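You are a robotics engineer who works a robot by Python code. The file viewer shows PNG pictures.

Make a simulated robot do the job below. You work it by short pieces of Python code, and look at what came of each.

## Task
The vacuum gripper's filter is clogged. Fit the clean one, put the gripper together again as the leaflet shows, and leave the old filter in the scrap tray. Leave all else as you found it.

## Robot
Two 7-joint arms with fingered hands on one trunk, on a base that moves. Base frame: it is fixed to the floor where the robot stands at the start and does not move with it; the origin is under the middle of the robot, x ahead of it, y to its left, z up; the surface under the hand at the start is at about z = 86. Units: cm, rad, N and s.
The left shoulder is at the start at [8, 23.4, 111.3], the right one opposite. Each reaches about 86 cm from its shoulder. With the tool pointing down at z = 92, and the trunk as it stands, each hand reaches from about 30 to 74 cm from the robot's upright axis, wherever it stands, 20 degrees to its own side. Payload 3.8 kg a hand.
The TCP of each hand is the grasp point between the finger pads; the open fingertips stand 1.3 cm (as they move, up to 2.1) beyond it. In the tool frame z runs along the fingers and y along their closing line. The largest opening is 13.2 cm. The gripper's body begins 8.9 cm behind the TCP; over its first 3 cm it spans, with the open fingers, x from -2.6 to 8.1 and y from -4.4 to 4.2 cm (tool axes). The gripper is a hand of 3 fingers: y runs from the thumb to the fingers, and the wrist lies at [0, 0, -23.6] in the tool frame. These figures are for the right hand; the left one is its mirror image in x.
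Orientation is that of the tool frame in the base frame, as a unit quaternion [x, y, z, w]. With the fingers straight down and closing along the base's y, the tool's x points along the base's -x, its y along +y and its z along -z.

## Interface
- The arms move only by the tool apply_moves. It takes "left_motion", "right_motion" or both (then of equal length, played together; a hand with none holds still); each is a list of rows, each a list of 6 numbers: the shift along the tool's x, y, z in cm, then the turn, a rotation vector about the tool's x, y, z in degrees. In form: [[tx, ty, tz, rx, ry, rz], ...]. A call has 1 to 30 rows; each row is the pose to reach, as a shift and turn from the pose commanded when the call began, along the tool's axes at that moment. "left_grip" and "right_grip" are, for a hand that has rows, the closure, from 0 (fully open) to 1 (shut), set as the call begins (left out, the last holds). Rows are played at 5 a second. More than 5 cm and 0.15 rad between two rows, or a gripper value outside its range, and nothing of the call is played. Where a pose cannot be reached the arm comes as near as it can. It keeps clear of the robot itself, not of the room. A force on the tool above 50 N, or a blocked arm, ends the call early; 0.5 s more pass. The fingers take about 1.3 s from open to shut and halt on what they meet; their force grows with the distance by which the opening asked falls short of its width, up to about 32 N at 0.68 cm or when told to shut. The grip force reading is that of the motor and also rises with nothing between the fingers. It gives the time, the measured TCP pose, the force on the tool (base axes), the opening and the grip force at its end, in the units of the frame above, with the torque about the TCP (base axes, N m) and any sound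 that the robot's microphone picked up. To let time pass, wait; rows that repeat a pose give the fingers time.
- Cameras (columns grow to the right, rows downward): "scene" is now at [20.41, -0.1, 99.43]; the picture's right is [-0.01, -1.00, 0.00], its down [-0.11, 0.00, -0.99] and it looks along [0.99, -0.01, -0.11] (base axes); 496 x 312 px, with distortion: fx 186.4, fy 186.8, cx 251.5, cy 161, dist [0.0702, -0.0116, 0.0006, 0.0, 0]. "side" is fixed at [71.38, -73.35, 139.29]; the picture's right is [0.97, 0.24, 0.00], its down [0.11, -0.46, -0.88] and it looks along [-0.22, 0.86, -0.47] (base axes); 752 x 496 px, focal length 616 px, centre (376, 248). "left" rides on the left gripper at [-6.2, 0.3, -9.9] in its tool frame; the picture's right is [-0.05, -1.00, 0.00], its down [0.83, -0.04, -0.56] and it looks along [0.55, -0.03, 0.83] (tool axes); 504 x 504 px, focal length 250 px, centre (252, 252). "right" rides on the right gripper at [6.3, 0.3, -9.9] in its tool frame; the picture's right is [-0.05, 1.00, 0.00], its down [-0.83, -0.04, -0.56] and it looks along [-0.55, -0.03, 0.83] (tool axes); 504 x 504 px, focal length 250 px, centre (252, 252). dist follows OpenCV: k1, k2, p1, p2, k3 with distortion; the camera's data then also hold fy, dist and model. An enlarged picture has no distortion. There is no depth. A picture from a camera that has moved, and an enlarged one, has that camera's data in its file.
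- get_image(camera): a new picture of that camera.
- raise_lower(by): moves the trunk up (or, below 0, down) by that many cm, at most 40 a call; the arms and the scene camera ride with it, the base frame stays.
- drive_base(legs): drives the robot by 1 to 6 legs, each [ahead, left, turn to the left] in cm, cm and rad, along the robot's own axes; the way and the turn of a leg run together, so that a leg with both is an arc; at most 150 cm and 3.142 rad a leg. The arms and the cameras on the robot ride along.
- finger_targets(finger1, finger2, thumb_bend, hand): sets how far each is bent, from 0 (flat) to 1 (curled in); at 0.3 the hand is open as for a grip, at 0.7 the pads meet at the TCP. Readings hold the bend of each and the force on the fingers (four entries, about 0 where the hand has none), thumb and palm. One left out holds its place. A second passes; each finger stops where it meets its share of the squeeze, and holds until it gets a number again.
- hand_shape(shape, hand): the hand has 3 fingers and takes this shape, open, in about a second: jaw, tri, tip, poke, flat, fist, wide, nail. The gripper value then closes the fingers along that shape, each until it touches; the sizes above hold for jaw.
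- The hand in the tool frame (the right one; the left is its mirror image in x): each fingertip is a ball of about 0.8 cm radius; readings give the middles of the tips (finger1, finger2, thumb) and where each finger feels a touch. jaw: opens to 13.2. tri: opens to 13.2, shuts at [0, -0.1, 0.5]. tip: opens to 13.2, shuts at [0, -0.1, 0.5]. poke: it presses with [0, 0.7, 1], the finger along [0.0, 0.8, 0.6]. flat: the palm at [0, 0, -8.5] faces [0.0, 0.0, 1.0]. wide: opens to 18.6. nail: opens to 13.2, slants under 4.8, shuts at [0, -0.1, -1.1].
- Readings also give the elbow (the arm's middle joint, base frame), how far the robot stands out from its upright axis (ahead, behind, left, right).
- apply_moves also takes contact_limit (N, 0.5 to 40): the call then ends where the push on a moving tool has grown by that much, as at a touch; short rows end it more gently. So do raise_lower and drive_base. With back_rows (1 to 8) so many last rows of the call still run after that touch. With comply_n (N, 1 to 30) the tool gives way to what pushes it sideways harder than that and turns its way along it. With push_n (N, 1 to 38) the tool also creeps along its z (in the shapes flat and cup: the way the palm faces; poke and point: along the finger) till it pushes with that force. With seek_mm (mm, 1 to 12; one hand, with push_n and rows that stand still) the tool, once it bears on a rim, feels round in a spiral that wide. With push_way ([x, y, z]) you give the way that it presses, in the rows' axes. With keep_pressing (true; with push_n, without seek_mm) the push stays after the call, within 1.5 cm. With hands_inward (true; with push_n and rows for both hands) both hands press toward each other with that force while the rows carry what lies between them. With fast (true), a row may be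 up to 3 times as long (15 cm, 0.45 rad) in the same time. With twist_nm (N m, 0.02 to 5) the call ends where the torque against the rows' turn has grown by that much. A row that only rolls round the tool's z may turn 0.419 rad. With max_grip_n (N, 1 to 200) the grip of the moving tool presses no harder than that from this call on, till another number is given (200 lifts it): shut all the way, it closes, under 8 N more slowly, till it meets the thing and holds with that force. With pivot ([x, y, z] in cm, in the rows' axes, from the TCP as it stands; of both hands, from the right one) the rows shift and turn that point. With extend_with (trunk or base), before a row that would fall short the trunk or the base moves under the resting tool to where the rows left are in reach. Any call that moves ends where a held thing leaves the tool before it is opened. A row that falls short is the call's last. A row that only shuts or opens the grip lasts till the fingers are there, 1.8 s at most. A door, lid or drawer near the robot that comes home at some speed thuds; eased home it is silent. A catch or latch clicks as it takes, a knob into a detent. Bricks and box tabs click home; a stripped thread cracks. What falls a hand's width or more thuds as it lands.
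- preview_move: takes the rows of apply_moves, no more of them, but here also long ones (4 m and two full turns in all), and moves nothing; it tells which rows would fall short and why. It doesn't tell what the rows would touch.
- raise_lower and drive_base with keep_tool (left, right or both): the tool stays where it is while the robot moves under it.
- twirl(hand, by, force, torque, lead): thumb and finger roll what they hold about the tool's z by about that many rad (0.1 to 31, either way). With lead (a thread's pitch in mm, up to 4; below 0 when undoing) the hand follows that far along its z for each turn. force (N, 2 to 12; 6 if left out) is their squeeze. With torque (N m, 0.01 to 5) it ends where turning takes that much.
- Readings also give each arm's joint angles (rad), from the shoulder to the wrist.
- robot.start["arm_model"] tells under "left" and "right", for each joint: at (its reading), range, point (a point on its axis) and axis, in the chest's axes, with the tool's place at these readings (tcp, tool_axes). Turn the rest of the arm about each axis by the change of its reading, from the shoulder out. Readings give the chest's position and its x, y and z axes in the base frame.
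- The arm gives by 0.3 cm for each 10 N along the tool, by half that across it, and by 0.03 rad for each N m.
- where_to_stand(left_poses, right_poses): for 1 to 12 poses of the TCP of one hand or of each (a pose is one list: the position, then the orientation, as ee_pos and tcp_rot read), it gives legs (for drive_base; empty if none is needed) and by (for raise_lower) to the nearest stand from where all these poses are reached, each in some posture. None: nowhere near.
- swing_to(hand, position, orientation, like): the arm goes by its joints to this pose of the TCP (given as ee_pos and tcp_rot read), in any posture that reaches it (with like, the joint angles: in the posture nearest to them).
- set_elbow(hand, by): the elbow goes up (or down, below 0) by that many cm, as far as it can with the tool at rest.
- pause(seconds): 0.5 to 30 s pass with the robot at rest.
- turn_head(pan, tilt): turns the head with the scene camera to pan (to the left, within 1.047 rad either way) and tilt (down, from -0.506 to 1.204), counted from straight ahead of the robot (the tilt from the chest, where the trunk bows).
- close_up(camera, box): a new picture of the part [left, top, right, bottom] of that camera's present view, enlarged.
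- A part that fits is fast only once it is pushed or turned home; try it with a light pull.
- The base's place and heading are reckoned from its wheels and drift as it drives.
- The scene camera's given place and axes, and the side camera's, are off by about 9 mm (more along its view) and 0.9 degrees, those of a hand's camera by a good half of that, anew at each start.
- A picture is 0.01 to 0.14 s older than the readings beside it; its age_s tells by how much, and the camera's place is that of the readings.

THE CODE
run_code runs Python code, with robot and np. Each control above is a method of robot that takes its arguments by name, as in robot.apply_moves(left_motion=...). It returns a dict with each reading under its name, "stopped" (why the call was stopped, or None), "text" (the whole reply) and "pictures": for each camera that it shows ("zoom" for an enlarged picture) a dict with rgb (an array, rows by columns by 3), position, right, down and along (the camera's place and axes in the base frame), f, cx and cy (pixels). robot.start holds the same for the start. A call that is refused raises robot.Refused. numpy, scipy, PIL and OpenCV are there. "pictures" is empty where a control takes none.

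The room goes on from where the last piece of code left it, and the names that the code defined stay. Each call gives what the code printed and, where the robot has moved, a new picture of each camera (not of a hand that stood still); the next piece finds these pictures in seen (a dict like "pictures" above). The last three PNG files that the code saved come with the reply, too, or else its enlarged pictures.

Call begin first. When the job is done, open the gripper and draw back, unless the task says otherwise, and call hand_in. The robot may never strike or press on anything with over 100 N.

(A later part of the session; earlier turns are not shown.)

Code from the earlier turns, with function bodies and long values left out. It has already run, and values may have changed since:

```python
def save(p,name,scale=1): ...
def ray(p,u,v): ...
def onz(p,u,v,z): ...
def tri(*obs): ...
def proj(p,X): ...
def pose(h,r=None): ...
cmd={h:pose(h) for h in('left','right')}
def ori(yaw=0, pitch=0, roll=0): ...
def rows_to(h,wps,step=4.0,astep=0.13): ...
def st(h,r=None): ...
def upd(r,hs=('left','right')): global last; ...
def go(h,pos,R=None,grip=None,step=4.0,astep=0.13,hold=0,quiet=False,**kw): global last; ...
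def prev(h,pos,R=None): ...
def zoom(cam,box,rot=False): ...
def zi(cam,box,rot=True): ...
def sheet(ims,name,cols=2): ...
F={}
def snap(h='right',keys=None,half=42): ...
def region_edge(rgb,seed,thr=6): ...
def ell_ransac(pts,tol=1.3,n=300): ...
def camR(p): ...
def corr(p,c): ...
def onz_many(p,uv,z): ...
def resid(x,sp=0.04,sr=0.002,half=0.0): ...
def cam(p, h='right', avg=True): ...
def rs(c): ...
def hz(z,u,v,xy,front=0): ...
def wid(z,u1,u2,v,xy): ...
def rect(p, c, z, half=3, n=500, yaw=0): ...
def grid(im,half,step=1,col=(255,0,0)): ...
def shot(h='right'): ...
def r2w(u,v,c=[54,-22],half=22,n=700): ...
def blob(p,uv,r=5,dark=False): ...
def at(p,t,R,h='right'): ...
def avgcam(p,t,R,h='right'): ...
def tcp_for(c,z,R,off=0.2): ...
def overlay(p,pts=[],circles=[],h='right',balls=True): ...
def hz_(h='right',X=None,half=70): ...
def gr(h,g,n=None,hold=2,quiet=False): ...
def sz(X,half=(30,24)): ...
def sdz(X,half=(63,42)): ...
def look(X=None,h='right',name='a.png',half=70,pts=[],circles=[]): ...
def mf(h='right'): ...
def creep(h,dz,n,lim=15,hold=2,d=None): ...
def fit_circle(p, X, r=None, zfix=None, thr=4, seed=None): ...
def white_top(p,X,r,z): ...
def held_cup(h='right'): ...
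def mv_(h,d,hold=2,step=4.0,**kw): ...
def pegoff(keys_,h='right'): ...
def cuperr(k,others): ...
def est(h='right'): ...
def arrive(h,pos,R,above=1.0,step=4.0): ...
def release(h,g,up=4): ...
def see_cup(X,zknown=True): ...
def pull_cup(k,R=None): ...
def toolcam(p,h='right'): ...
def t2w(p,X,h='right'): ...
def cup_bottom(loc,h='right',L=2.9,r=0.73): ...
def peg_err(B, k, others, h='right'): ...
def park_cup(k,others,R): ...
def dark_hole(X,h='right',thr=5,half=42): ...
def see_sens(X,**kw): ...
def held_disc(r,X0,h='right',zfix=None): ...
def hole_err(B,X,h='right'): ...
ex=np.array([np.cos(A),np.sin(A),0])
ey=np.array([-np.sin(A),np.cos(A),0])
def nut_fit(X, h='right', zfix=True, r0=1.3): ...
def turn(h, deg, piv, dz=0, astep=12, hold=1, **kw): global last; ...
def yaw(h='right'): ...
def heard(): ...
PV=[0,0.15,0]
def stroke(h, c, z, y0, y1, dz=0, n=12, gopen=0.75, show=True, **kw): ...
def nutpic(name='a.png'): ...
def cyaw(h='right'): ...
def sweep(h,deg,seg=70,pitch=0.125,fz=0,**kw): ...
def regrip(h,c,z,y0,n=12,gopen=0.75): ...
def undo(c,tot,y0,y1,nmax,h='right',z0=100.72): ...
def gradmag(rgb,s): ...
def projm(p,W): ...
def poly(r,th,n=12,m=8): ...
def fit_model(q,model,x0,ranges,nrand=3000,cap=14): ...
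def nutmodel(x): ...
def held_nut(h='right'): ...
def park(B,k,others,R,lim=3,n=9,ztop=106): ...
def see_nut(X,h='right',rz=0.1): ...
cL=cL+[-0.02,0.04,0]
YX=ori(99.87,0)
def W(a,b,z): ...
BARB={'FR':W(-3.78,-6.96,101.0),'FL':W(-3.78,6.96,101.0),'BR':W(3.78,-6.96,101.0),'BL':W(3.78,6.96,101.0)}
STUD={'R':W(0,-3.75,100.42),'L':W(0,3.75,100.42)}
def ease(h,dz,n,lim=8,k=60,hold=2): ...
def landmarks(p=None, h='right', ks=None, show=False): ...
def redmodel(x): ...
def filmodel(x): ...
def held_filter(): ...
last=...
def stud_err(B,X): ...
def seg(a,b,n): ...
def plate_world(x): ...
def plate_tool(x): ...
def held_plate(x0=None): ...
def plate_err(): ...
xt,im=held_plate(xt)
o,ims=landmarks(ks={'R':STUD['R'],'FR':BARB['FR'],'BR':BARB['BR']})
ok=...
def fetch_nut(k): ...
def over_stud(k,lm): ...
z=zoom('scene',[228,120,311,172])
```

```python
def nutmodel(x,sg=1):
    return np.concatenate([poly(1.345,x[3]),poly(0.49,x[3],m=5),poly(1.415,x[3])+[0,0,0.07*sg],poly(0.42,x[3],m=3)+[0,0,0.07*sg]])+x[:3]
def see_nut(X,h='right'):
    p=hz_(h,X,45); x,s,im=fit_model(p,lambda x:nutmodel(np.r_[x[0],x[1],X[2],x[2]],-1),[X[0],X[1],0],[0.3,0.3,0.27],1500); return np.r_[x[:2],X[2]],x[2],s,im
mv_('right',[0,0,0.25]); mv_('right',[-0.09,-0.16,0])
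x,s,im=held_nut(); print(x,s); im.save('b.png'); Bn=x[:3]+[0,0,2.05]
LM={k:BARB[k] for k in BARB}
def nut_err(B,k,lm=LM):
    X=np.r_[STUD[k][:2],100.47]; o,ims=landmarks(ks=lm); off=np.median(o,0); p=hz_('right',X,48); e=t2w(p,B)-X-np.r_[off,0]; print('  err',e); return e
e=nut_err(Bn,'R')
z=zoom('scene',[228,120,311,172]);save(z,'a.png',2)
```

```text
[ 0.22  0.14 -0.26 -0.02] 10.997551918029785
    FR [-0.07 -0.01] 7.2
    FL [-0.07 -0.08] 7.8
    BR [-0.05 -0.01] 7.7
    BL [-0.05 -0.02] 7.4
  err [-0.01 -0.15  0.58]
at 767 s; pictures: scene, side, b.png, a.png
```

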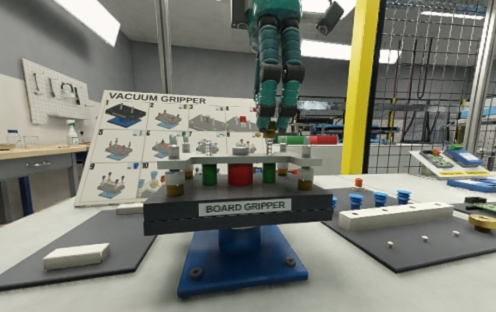

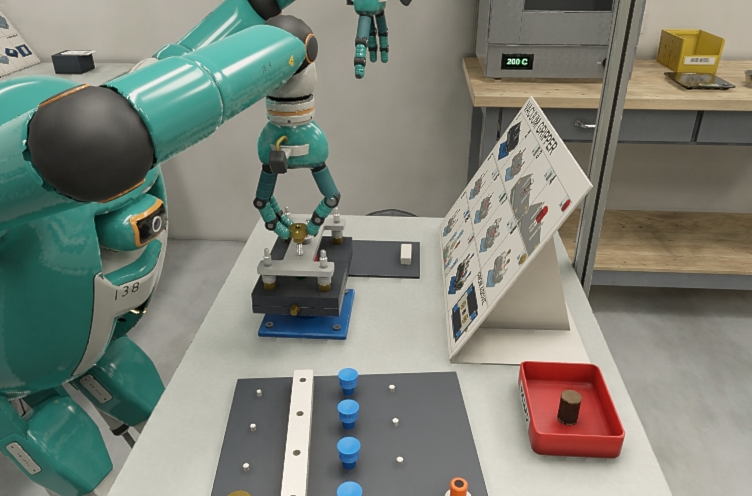

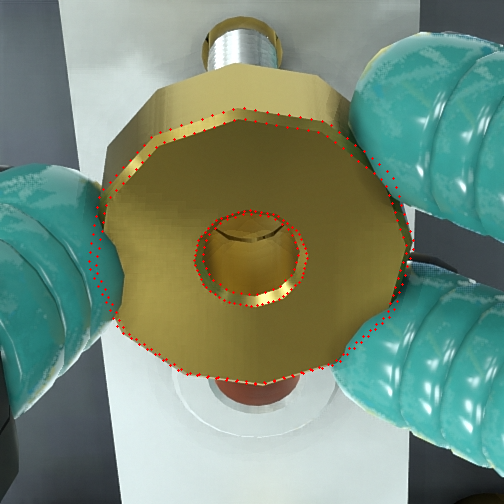

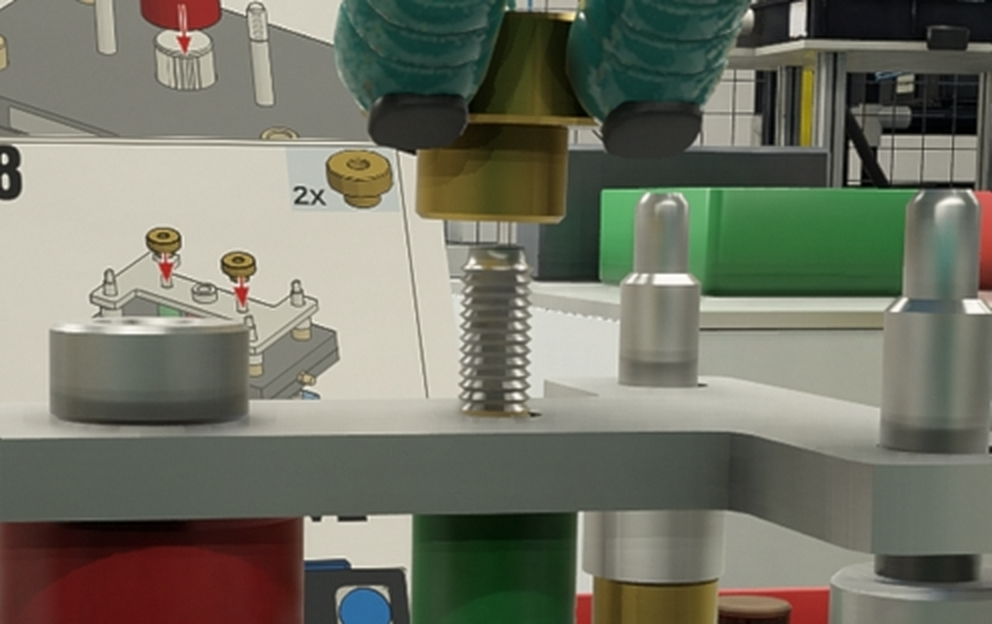

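```python
mv_('right',[0,-0.02,0])
ok=ease('right',-0.15,14,lim=3.2)
z=zoom('scene',[228,120,311,172]);save(z,'a.png',2)
```

```text
z cmd 102.54 [ 42.42  -2.31 102.61] F [-0.13 -0.48 -0.4 ] M [0.0, -0.03, 0.0] op 2.0  
  z cmd 102.39 [ 42.42  -2.51 102.5 ] F [ 0.2  -0.13 -0.38] M [0.01, -0.04, -0.01] op 2.0  
  z cmd 102.24 [ 42.51  -2.48 102.4 ] F [ 0.36 -0.32  0.  ] M [0.01, 0.01, 0.01] op 2.0  
  z cmd 102.09 [ 42.52  -2.38 102.16] F [ 0.67 -0.34 -0.7 ] M [-0.05, -0.01, 0.0] op 2.0  
  z cmd 101.94 [ 42.48  -2.66 102.1 ] F [1.74 0.25 0.16] M [-0.01, -0.01, 0.03] op 2.0  
  z cmd 101.79 [ 42.51  -2.45 101.75] F [ 0.68  0.29 -0.27] M [-0.01, -0.01, -0.02] op 2.0  
  z cmd 101.64 [ 42.52  -2.56 101.75] F [ 0.41  0.31 -0.64] M [0.0, -0.03, -0.01] op 2.0  
  z cmd 101.49 [ 42.5   -2.62 101.53] F [-0.01  0.39 -1.19] M [0.03, -0.04, -0.02] op 2.0  
  z cmd 101.34 [ 42.42  -2.5  101.63] F [1.8  0.34 0.47] M [0.02, -0.01, 0.01] op 2.0  
  z cmd 101.19 [ 42.53  -2.48 101.27] F [ 1.33  0.06 -0.22] M [-0.03, -0.01, -0.03] op 2.0  
  z cmd 101.04 [ 42.54  -2.53 101.28] F [ 1.57  0.53 -0.18] M [0.0, -0.04, 0.05] op 2.0  
  z cmd 100.89 [ 42.54  -2.53 101.23] F [ 0.93 -0.66  3.19] M [-0.01, 0.01, -0.01] op 2.0
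at 776 s; pictures: scene, right, side, a.png
```

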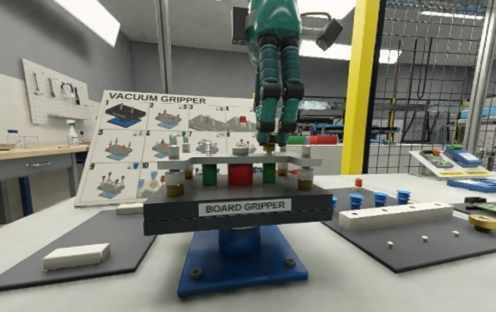

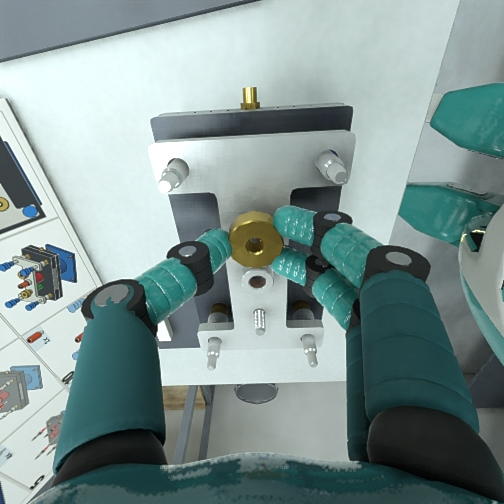

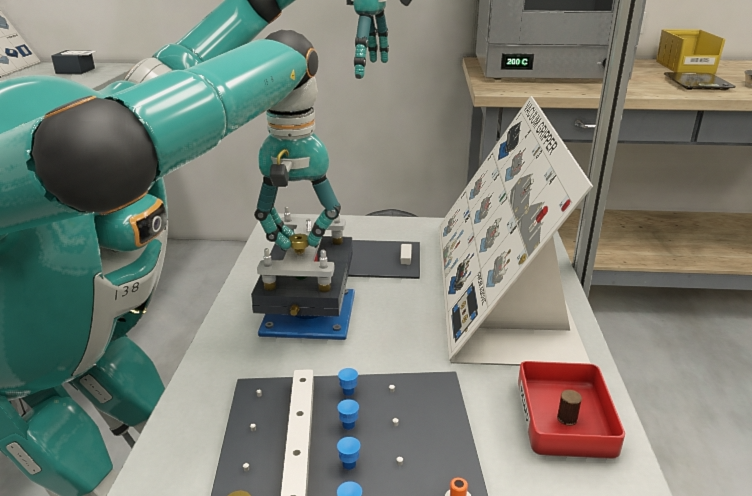

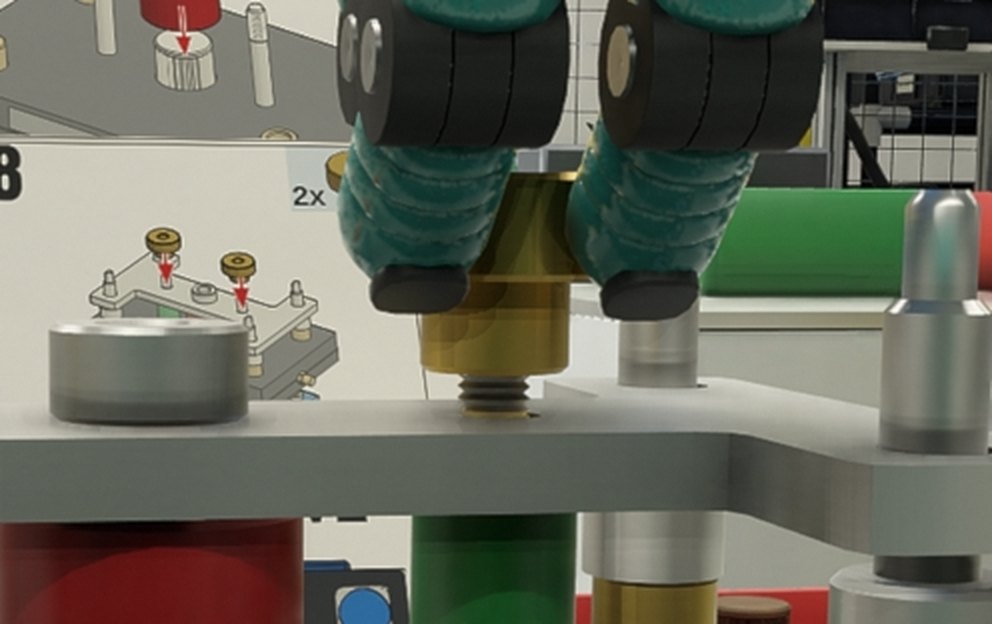

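```python
PV0=list(PV); PV=[0.1,0.14,0]
for i in range(5):
    turn('right',-30,PV,dz=-0.0104,hold=2); f=mf(); print('yaw %.1f'%yaw(),'F',f,'M',last['right_moment'],heard())
    d=np.clip((f-[0,0,2.5])/50,-0.1,0.1); mv_('right',d,hold=0)
PV=PV0
cR=cmd['right'][0]+cmd['right'][1].apply([0.1,0.14,0]); print(cR,F['nR'])
mv_('right',[0,0,0.28],hold=3); print('pull',mf())
mv_('right',[0,0,-0.15],hold=1)
z=zoom('scene',[228,120,311,172]);save(z,'a.png',2)
```

```text
yaw 70.0 F [0.88 1.22 2.42] M [0.01, 0.01, 0.02] []
yaw 40.1 F [0.4  0.99 4.06] M [0.0, 0.0, 0.03] []
yaw 9.9 F [1.7  1.74 4.55] M [-0.02, 0.03, 0.04] []
yaw -20.1 F [ 0.6  -0.56  3.88] M [0.01, 0.0, 0.01] []
yaw -50.3 F [ 0.57 -0.53  1.86] M [0.05, 0.0, 0.05] []
[ 42.38  -2.6  100.93] [ 42.53  -2.54 100.75]
pull [ 0.31 -0.2  -3.3 ]
at 785 s; pictures: scene, right, side, a.png
```

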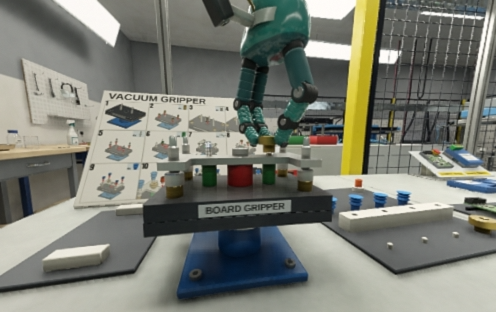

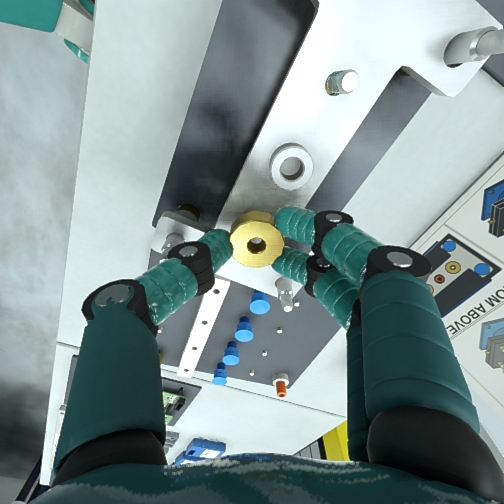

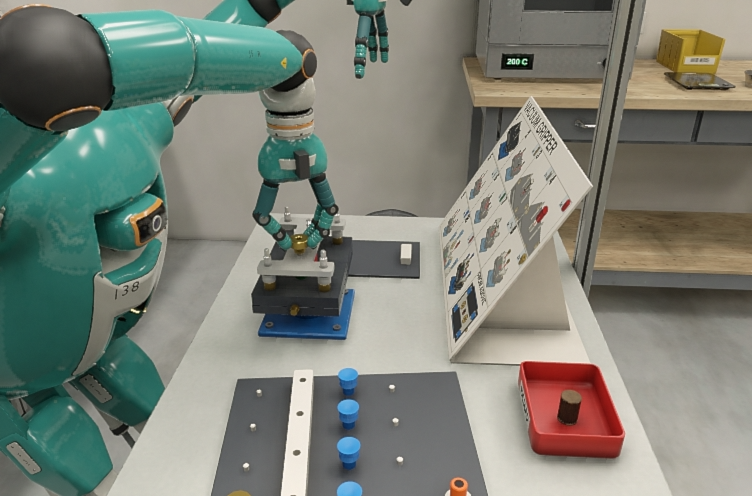

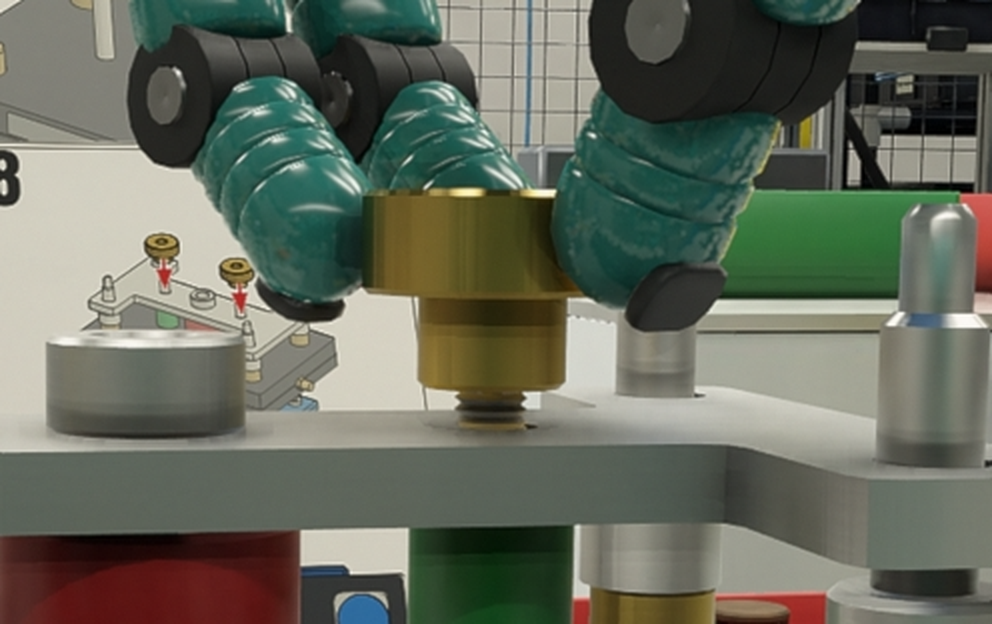

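```python
def run_down(c,done,y0,y1,n,seg=70,lim=0.09):
    for i in range(n):
        regrip('right',c,100.7+0.125*max(0,4-done/360),y0)
        k=int(np.ceil((y0-y1)/seg)); Ms=[];fm=0
        for j in range(k):
            d=(y0-y1)/k; r=turn('right',-d,PV,dz=-0.125*d/360,hold=2); done+=d; f=mf(); Ms.append(last['right_moment'][2]); fm=max(fm,np.linalg.norm(f))
            if r['stopped'] or heard(): print(r['stopped'],heard())
            if Ms[-1]>lim or r['stopped']: print('turns %.2f'%(done/360),Ms,'STOP'); return done,True
            dd=np.clip(f/50,-0.12,0.12)
            if np.linalg.norm(dd)>0.03 and j<k-1: mv_('right',dd,hold=0)
        print('turns %.2f'%(done/360),'Mz',Ms,'Fmax %.1f'%fm,'F',f,'op',last['right_opening'])
    return done,False
cR=F['nR']+[-0.1,-0.04,0]
doneR,t=run_down(cR,150,150,-50,3)
if not t: doneR,t=run_down(cR,doneR,155,72,6,seg=42)
z=zoom('scene',[228,120,311,172]);save(z,'a.png',2)
```

```text
turns 0.97 Mz [0.04, 0.06, -0.01] Fmax 3.8 F [-2.89  0.58 -0.31] op 2.07
turns 1.53 Mz [0.06, 0.01, 0.02] Fmax 3.8 F [-2.85  1.58 -0.04] op 2.11
turns 2.08 Mz [0.08, 0.05, 0.01] Fmax 3.7 F [-3.25  1.5   0.29] op 1.93
turns 2.31 Mz [0.03, 0.05] Fmax 3.9 F [-1.22 -3.62  0.57] op 1.93
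turns 2.54 Mz [0.05, 0.04] Fmax 1.9 F [-0.16 -0.6  -0.02] op 1.82
turns 2.77 Mz [0.01, 0.03] Fmax 1.0 F [-0.29 -0.98  0.13] op 1.87
turns 3.01 Mz [0.01, 0.03] Fmax 3.4 F [-2.76 -2.    0.52] op 1.93
turns 3.24 Mz [0.02, 0.03] Fmax 1.7 F [-1.31 -1.07 -0.36] op 1.93
turns 3.47 Mz [-0.01, 0.07] Fmax 1.1 F [-0.68 -0.83 -0.31] op 2.03
at 869 s; pictures: scene, right, side, a.png
```

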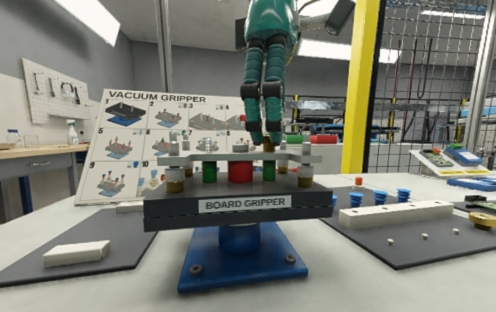

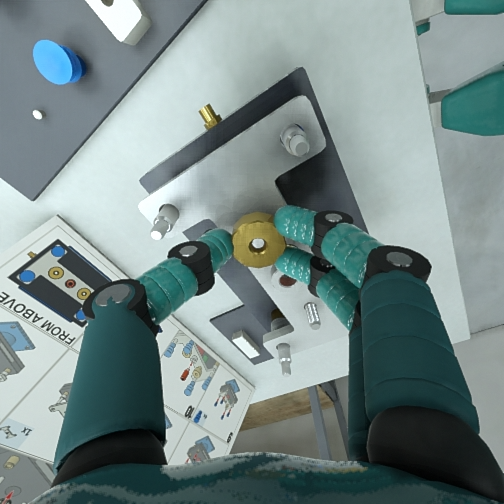

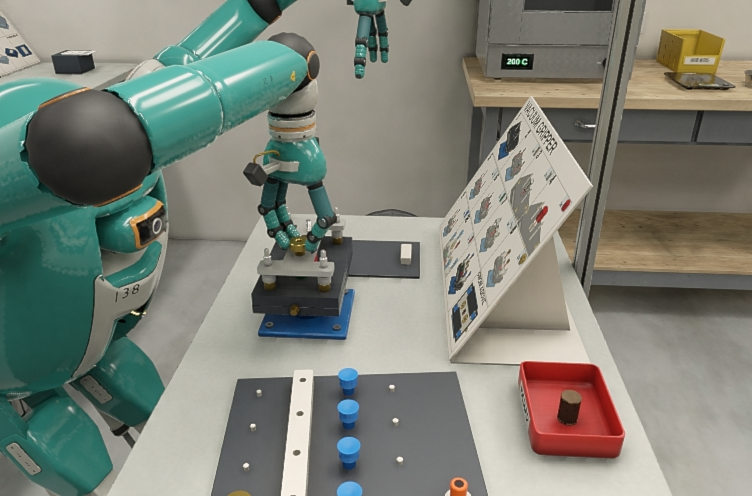

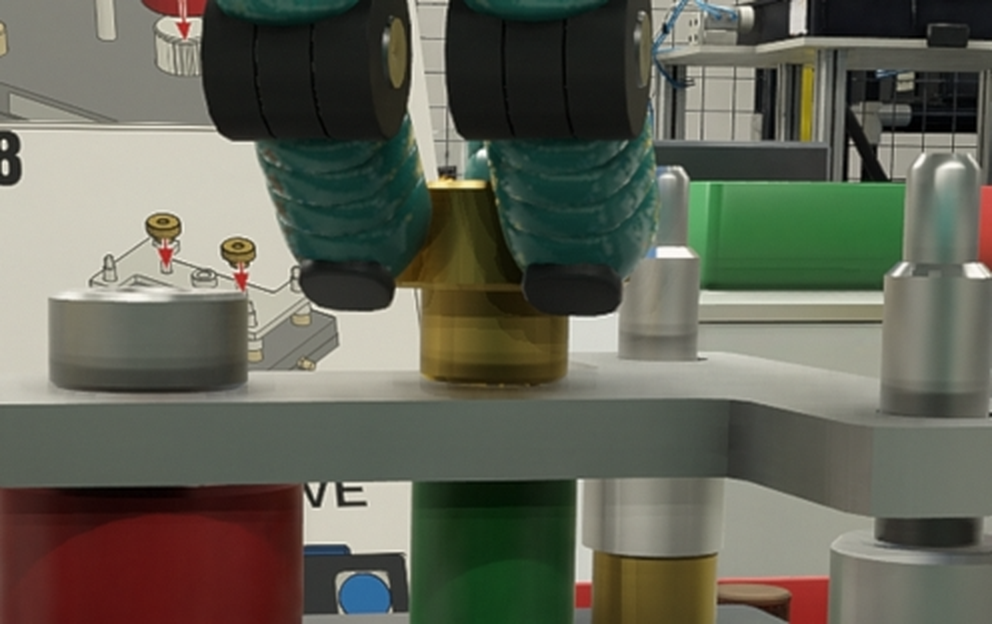

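```python
def mz(n=3):
    v=[last['right_moment'][2]]
    for i in range(n-1):
        mv_('right',[0,0,0],hold=0); v.append(last['right_moment'][2])
    return np.mean(v)
def snug(c,done,y0,y1,target=0.13,nstroke=4,grip=20):
    for s_ in range(nstroke):
        regrip('right',c,100.7,y0,n=grip); y=y0; m=0; log=[]
        while y-3>=y1:
            d=min(10 if m<0.07 else 4,y-y1); r=turn('right',-d,PV,hold=1); y-=d; done+=d
            m=mz(2)
            if m>0.07: m=(m*2+mz(4)*4)/6
            log.append('%d:%.3f'%(done,m))
            if heard() or r['stopped']: print(heard(),r['stopped']); print(log); return done,m
            if m>=target: print(log,'F',mf()); return done,m
            f=np.array(last['right_ft_force'])
            if np.linalg.norm(f)>3: mv_('right',np.clip(f/60,-0.08,0.08),hold=0)
        print(log)
    return done,m
doneR,m=snug(cR,doneR,155,72)
print(doneR/360,m,yaw())
z=zoom('scene',[228,120,311,172]);save(z,'a.png',2)
```

```text
['1258:0.010', '1268:0.055', '1278:0.015', '1288:0.035', '1298:0.030', '1308:0.045', '1318:0.045', '1328:0.060', '1331:0.020']
['1341:0.020', '1351:0.035', '1361:0.020', '1371:0.055', '1381:0.020', '1391:0.005', '1401:0.025', '1411:0.040', '1414:0.050']
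['1424:0.030', '1434:0.055', '1444:0.065', '1454:0.090', '1458:0.070', '1462:0.103', '1466:0.127', '1470:0.128', '1474:0.133'] F [-0.38  0.03  0.03]
4.094444444444444 0.13333333333333333 95.26764980441314
at 916 s; pictures: scene, right, side, a.png
```

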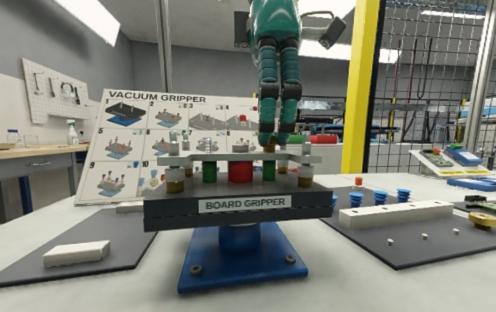

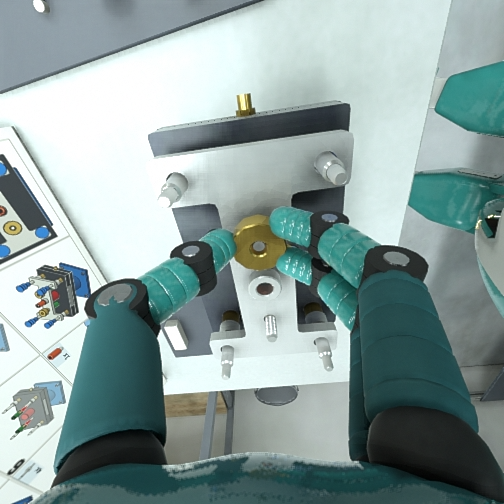

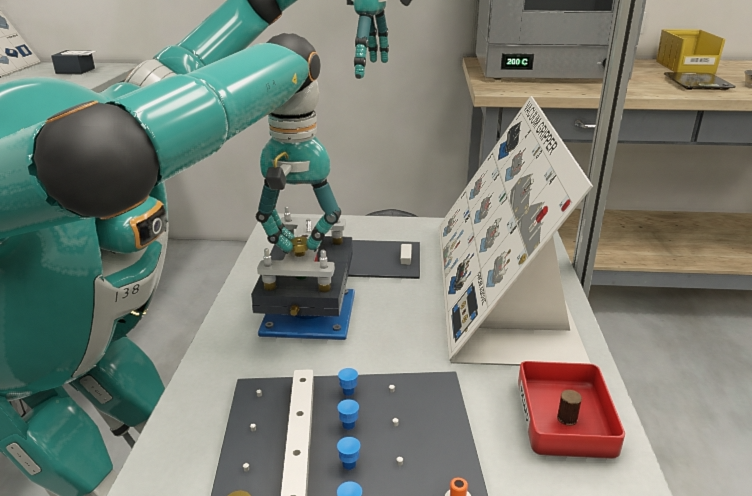

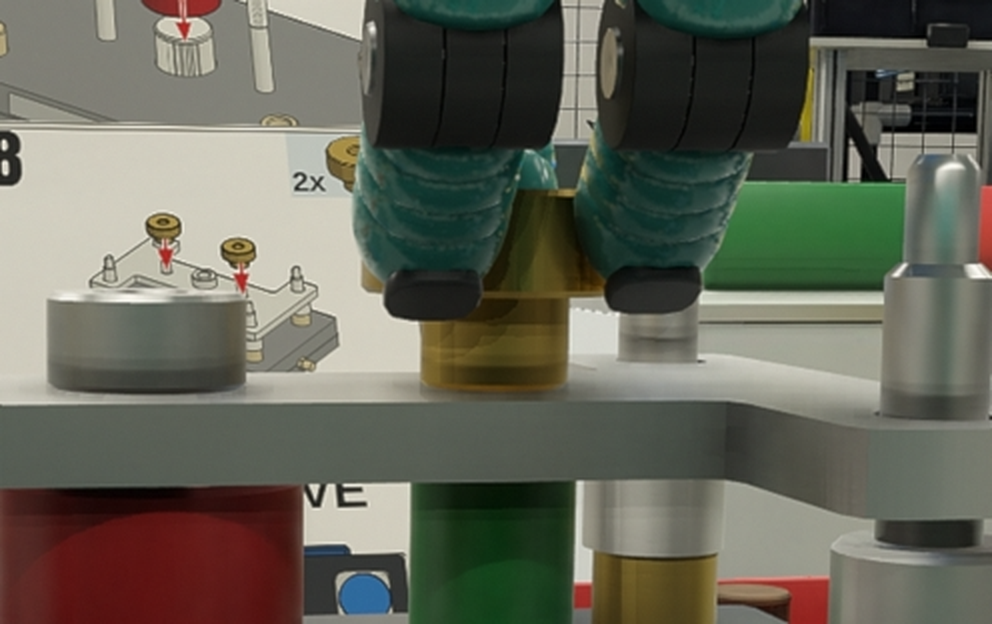

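```python
for i in range(2):
    turn('right',-4,PV,hold=1); m=mz(6); print(yaw(),m,heard())
    if m>0.16: break
gr('right',0.74,hold=3,quiet=True); mv_('right',[0,0,6],step=1,hold=0)
fetch_nut('a3')
X=np.r_[STUD['L'][:2],100.47]
go('right',[X[0],X[1],106],YX,quiet=True,hold=1)
x,s,im=held_nut(); print('in hand',x,s); im.save('b.png')
Bn=x[:3]+[0,0,2.05]
arrive('right',X-YX.apply(Bn)+[0,0,1.2],YX)
LM2={'FR':BARB['FR'],'BR':BARB['BR'],'FL':BARB['FL'],'BL':BARB['BL']}
e=nut_err(Bn,'L',LM2); mv_('right',[-e[0]*0.8,-e[1]*0.8,0.6-e[2]])
e=nut_err(Bn,'L',LM2)
z=zoom('scene',[168,120,251,172]);save(z,'a.png',2)
```

```text
91.45881994996506 0.13333333333333333 []
87.32430772703447 0.17500000000000004 []
nut [ 47.61 -35.5   88.73] [ 47.25 -35.76  88.73] 12.910346704578517 10.588364601135254
[0.22 0.19]
right t=932.7 pos [ 47.71 -35.77  88.84] ypr [16.21  0.08  0.24] F [0.1, -1.1, 0.3] M [0.01, -0.01, -0.01] open 1.88 gf 9.4 stop: None
   tips [[1.18, 2.05, 0.5], [-1.22, 1.62, 0.53], [0.01, -1.76, 0.41]] [5.0, 3.4, 0.1, 0.1, 8.6, 0.1]
  z cmd 88.92 [ 47.77 -35.84  89.16] F [-0.2   0.13 -0.77] M [0.01, 0.01, 0.02] op 1.87  
  z cmd 89.22 [ 47.78 -35.77  89.41] F [-0.43  0.13 -0.81] M [-0.02, -0.01, 0.02] op 1.87  
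  z cmd 89.52 [ 47.72 -35.8   89.76] F [ 0.01  0.   -0.74] M [-0.03, 0.0, 0.02] op 1.88  
  z cmd 89.82 [ 47.77 -35.8   89.92] F [ 0.   -0.18 -0.8 ] M [-0.02, 0.01, -0.01] op 1.92  
in hand [ 0.37  0.25 -0.16  0.06] 9.733135223388672
    FR [0.01 0.27] 0.0
    BR [0.01 0.27] 0.0
    FL [0.14 0.17] 5.5
    BL [-0.05  0.25] 2.4
  err [ 0.24 -0.34  1.46]
    FR [0.01 0.27] 0.0
    BR [0.01 0.27] 0.0
    FL [-0.05 -0.16] 5.8
    BL [0.18 0.08] 4.8
  err [0.08 0.01 0.43]
at 944 s; pictures: scene, right, side, b.png, a.png
```

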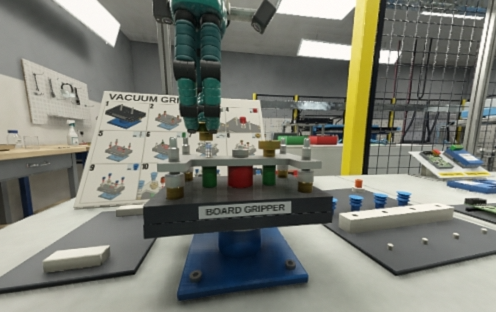

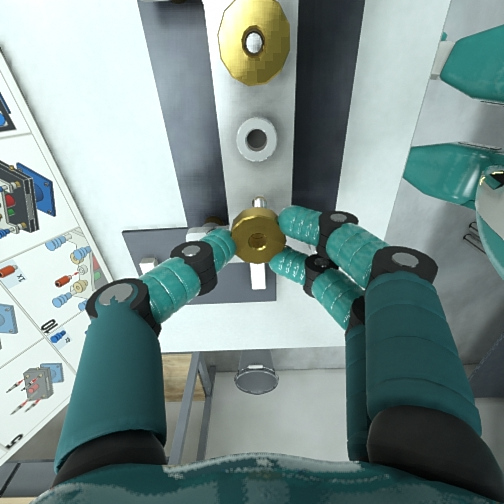

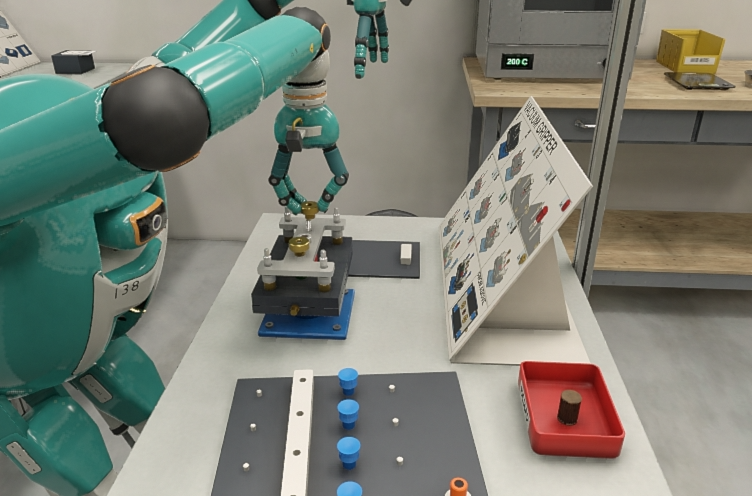

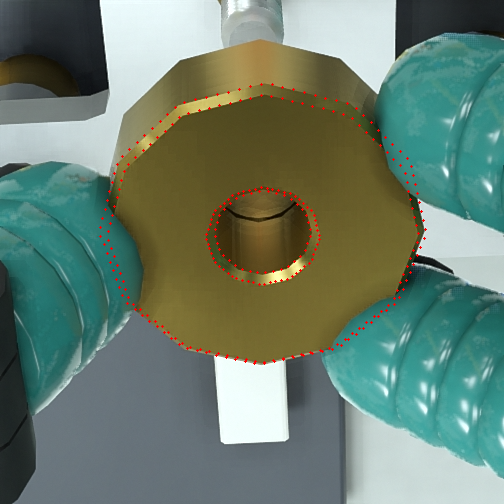

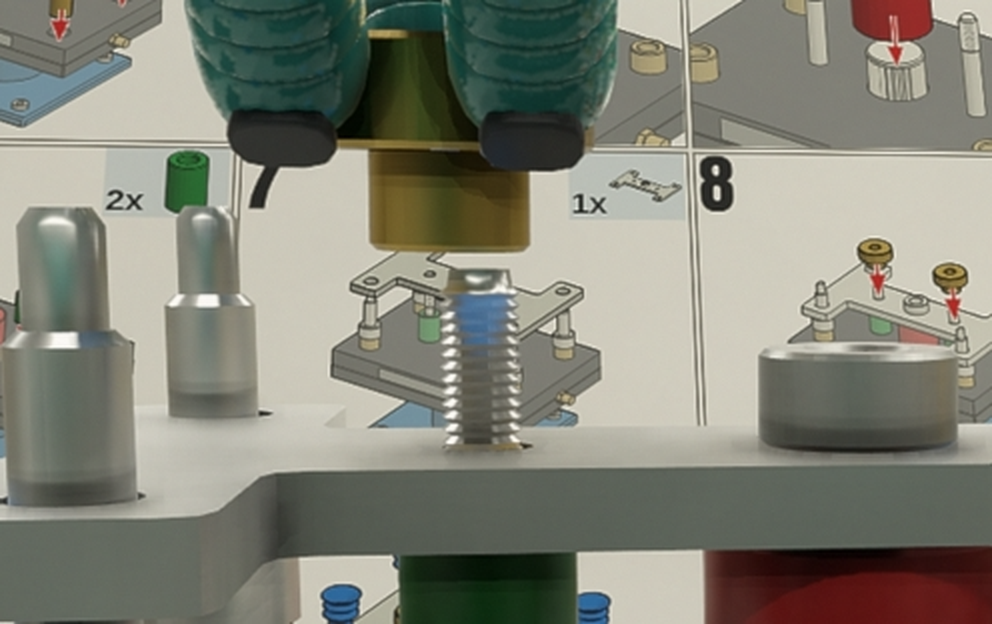

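```python
mv_('right',-0.29*ey+[0,0,0.03])
e=nut_err(Bn,'L',{'R':STUD['R']}); print('along ex',e@ex)
mv_('right',-0.8*(e@ex)*ex)
e=nut_err(Bn,'L',{'R':STUD['R']}); print('along ex',e@ex)
z=zoom('scene',[168,120,251,172]);save(z,'a.png',2)
hzp=hz_('right',X,42); save(hzp,'b.png')
```

```text
R [-0.04  0.03] 8.0
  err [ 0.17 -0.04  0.49]
along ex 0.16462561690764604
    R [-0.02  0.  ] 8.0
  err [ 0.07 -0.13  0.45]
along ex 0.04304168265003933
at 945 s; pictures: scene, right, side, a.png, b.png
```

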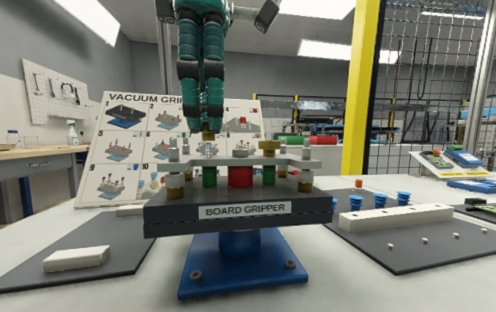

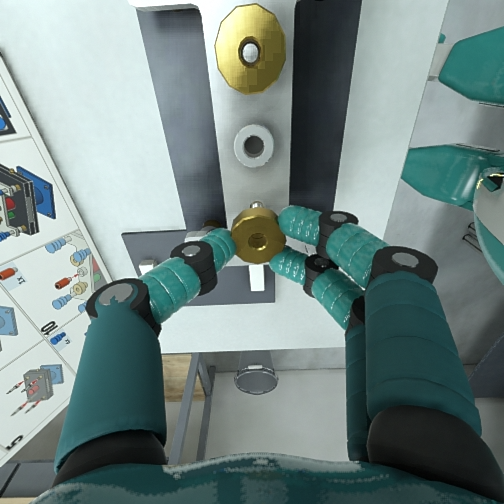

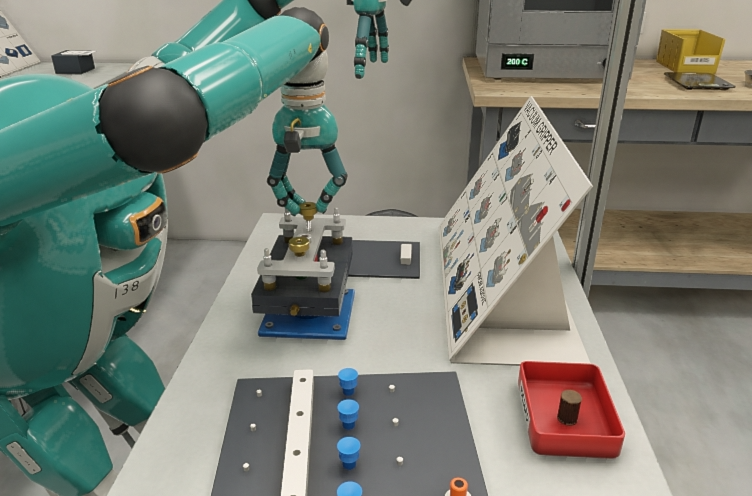

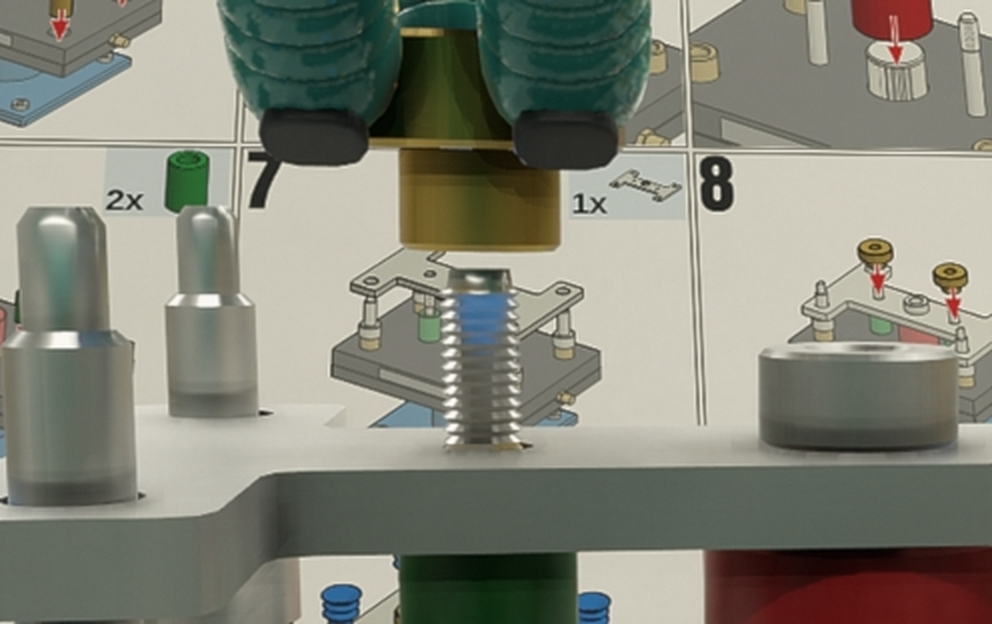

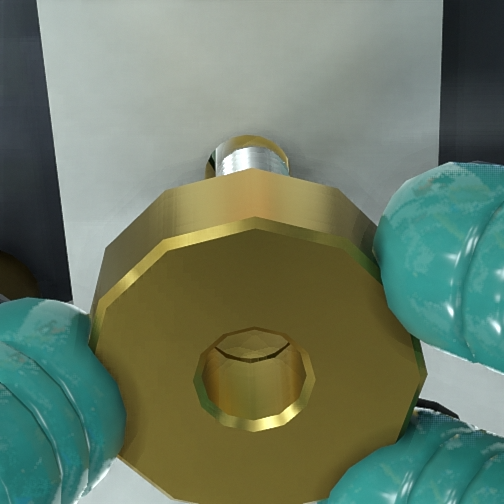

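```python
ok=ease('right',-0.15,14,lim=3.2)
z=zoom('scene',[168,120,251,172]);save(z,'b.png',2)
print('travel',cmd['right'][0][2])
assert cmd['right'][0][2]<101.35
PVn=[0.23,0.25,0]
for i in range(5):
    turn('right',-30,PVn,dz=-0.0104,hold=2); f=mf(); print('yaw %.1f'%yaw(),'F',f,'M',last['right_moment'],heard())
    assert last['right_moment'][2]<0.12
    d=np.clip((f-[0,0,2.5])/50,-0.1,0.1); mv_('right',d,hold=0)
print(cmd['right'][0]+cmd['right'][1].apply(PVn),F['nL'],cL)
mv_('right',[0,0,0.28],hold=3); print('pull',mf())
mv_('right',[0,0,-0.15],hold=1)
z=zoom('scene',[168,120,251,172]);save(z,'a.png',2)
```

```text
z cmd 102.59 [ 41.44   5.22 102.73] F [ 0.02 -0.09 -0.71] M [-0.04, 0.02, 0.01] op 1.93  
  z cmd 102.44 [ 41.44   5.21 102.56] F [ 0.    0.17 -0.53] M [-0.02, 0.01, 0.04] op 1.93  
  z cmd 102.29 [ 41.4    5.21 102.33] F [-0.37  0.19 -0.74] M [0.0, 0.07, -0.05] op 1.94  
  z cmd 102.14 [ 41.45   5.19 102.26] F [-0.29 -0.44 -0.06] M [-0.04, 0.01, -0.03] op 1.94  
  z cmd 101.99 [ 41.37   5.12 102.06] F [-0.59 -0.21 -0.67] M [0.01, -0.01, 0.04] op 1.94  
  z cmd 101.84 [ 41.39   5.14 101.93] F [-0.08 -0.13 -0.78] M [0.02, -0.01, 0.02] op 1.94  
  z cmd 101.69 [ 41.36   5.16 101.72] F [-0.23  0.14 -0.63] M [-0.01, -0.02, 0.0] op 1.94  
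  z cmd 101.54 [ 41.35   5.11 101.66] F [ 0.3  -0.22 -0.26] M [0.0, -0.02, 0.0] op 1.94  
  z cmd 101.39 [ 41.53   5.18 101.53] F [-2.19 -0.03  0.66] M [0.02, 0.02, -0.01] op 1.94  
  z cmd 101.24 [ 41.39   5.16 101.17] F [-2.51  0.54 -0.71] M [0.02, 0.03, -0.01] op 1.94  
  z cmd 101.09 [ 41.39   5.17 101.14] F [-2.38  0.03  1.27] M [-0.01, 0.01, -0.04] op 1.95  
  z cmd 100.94 [ 41.38   5.27 101.24] F [-0.65  0.08  3.83] M [-0.02, -0.01, -0.01] op 1.97  
travel 100.93739642249652
yaw 69.7 F [0.59 1.02 4.08] M [0.0, -0.02, 0.05] []
yaw 40.0 F [1.8  1.88 4.62] M [-0.01, 0.02, 0.08] []
yaw 10.0 F [2.08 1.04 3.36] M [0.0, 0.02, 0.01] []
yaw -20.1 F [ 1.59 -0.1   2.14] M [0.01, 0.02, 0.02] []
yaw -50.2 F [ 1.96 -0.57  1.29] M [0.03, 0.0, 0.03] []
[ 40.99   5.02 100.95] [ 41.24   4.85 100.75] [ 41.21   4.93 100.75]
pull [ 2.88 -0.22 -2.96]
at 962 s; pictures: scene, right, side, b.png, a.png
```

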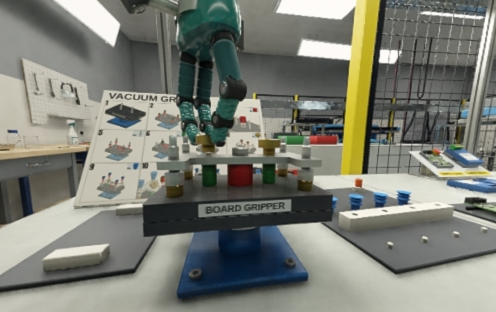

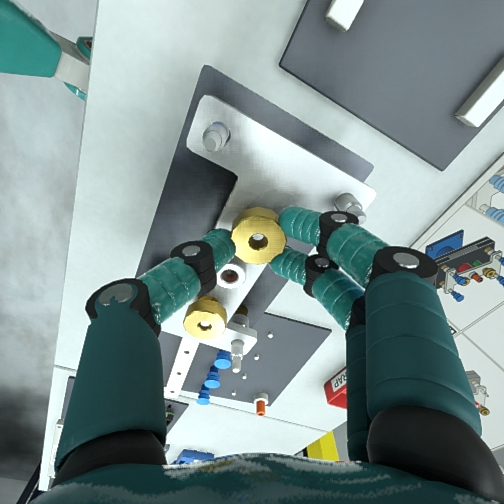

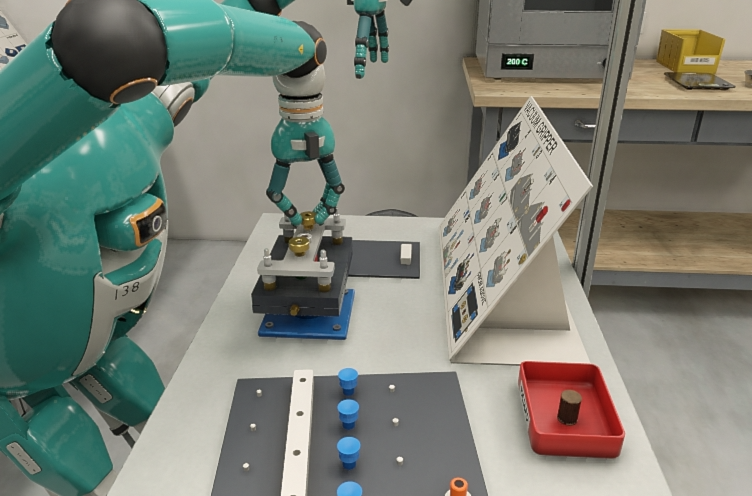

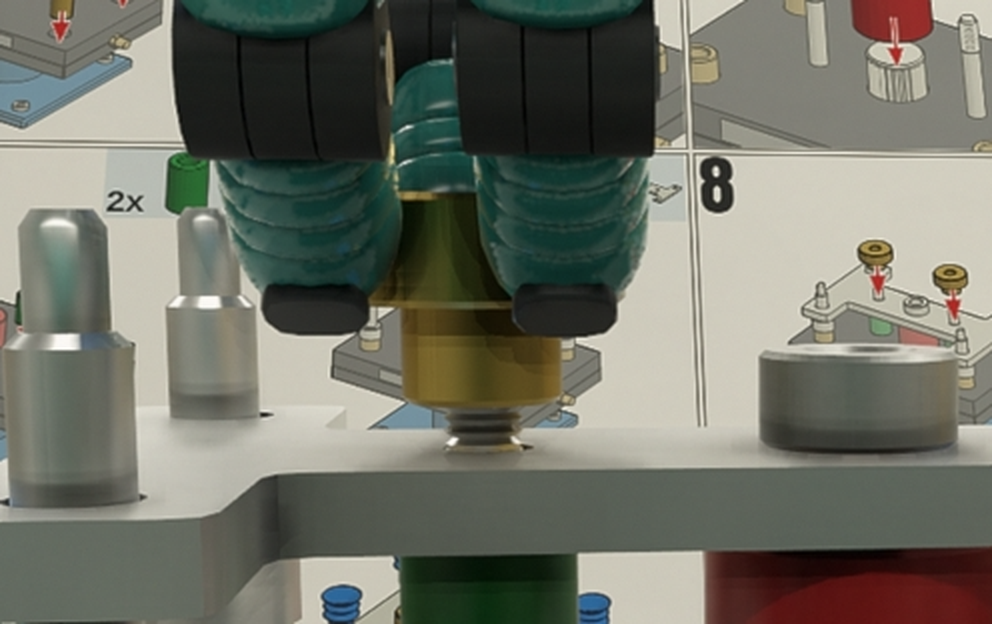

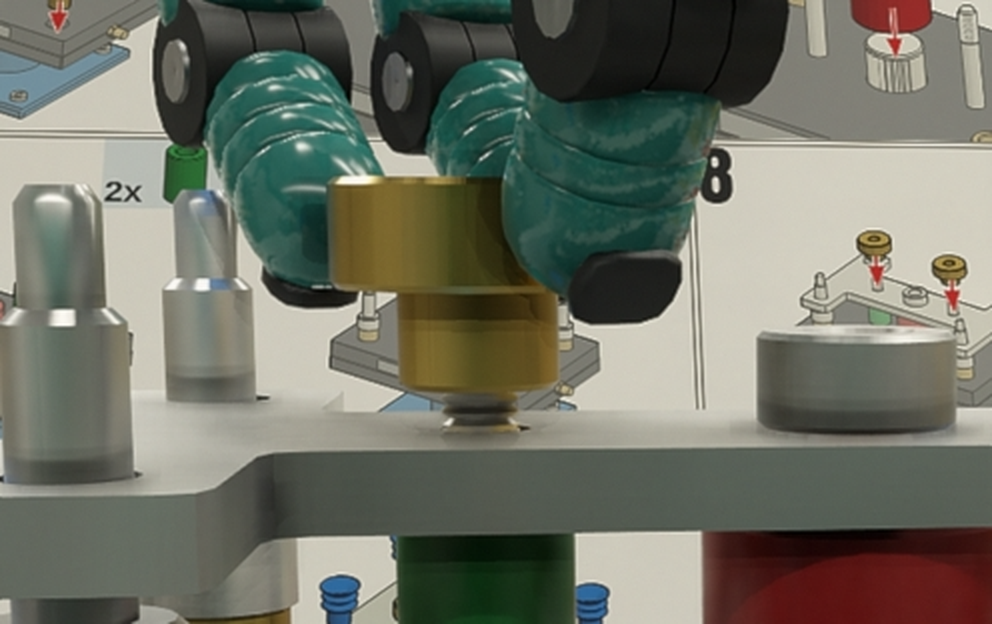

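```python
cL=F['nL']+[-0.1,0.08,0]
doneL,t=run_down(cL,150,150,-50,3,lim=0.1)
if not t: doneL,t=run_down(cL,doneL,125,42,7,seg=42,lim=0.1)
doneL,m=snug(cL,doneL,125,42,target=0.15)
print(doneL/360,m,yaw())
z=zoom('scene',[168,120,251,172]);save(z,'a.png',2)
```

```text
turns 0.97 Mz [0.03, 0.04, 0.06] Fmax 5.2 F [-4.75  2.12  0.3 ] op 1.96
turns 1.53 Mz [0.08, 0.05, 0.01] Fmax 5.6 F [-4.48  3.35  0.11] op 1.98
turns 2.08 Mz [0.07, 0.03, 0.02] Fmax 3.7 F [-2.84  2.37  0.  ] op 1.98
turns 2.31 Mz [0.04, 0.05] Fmax 3.9 F [-1.91 -3.4   0.32] op 2.02
turns 2.54 Mz [0.03, 0.03] Fmax 4.2 F [-3.91 -1.38  0.43] op 1.96
turns 2.77 Mz [0.02, 0.03] Fmax 4.9 F [-4.17 -2.62  0.1 ] op 2.01
turns 3.01 Mz [-0.01, 0.07] Fmax 4.3 F [-4.02 -1.55 -0.37] op 2.02
turns 3.24 Mz [0.02, 0.08] Fmax 5.1 F [-4.73 -0.59 -0.07] op 1.92
turns 3.47 Mz [0.02, 0.03] Fmax 4.2 F [-3.44 -2.41  0.08] op 1.9
turns 3.70 Mz [0.06, 0.04] Fmax 4.0 F [-3.63 -1.67 -0.12] op 1.95
['1341:0.025', '1351:0.040', '1361:0.055', '1371:0.055', '1381:0.055', '1391:0.050', '1401:0.040', '1411:0.035', '1414:0.060']
['1424:0.065', '1434:0.080', '1438:0.095', '1442:0.110', '1446:0.102', '1450:0.097', '1454:0.077', '1458:0.120', '1462:0.147', '1466:0.145', '1470:0.167'] F [-3.36 -3.18  0.1 ]
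4.083333333333333 0.16666666666666666 69.3179260032835
at 1102 s; pictures: scene, right, side, a.png
```

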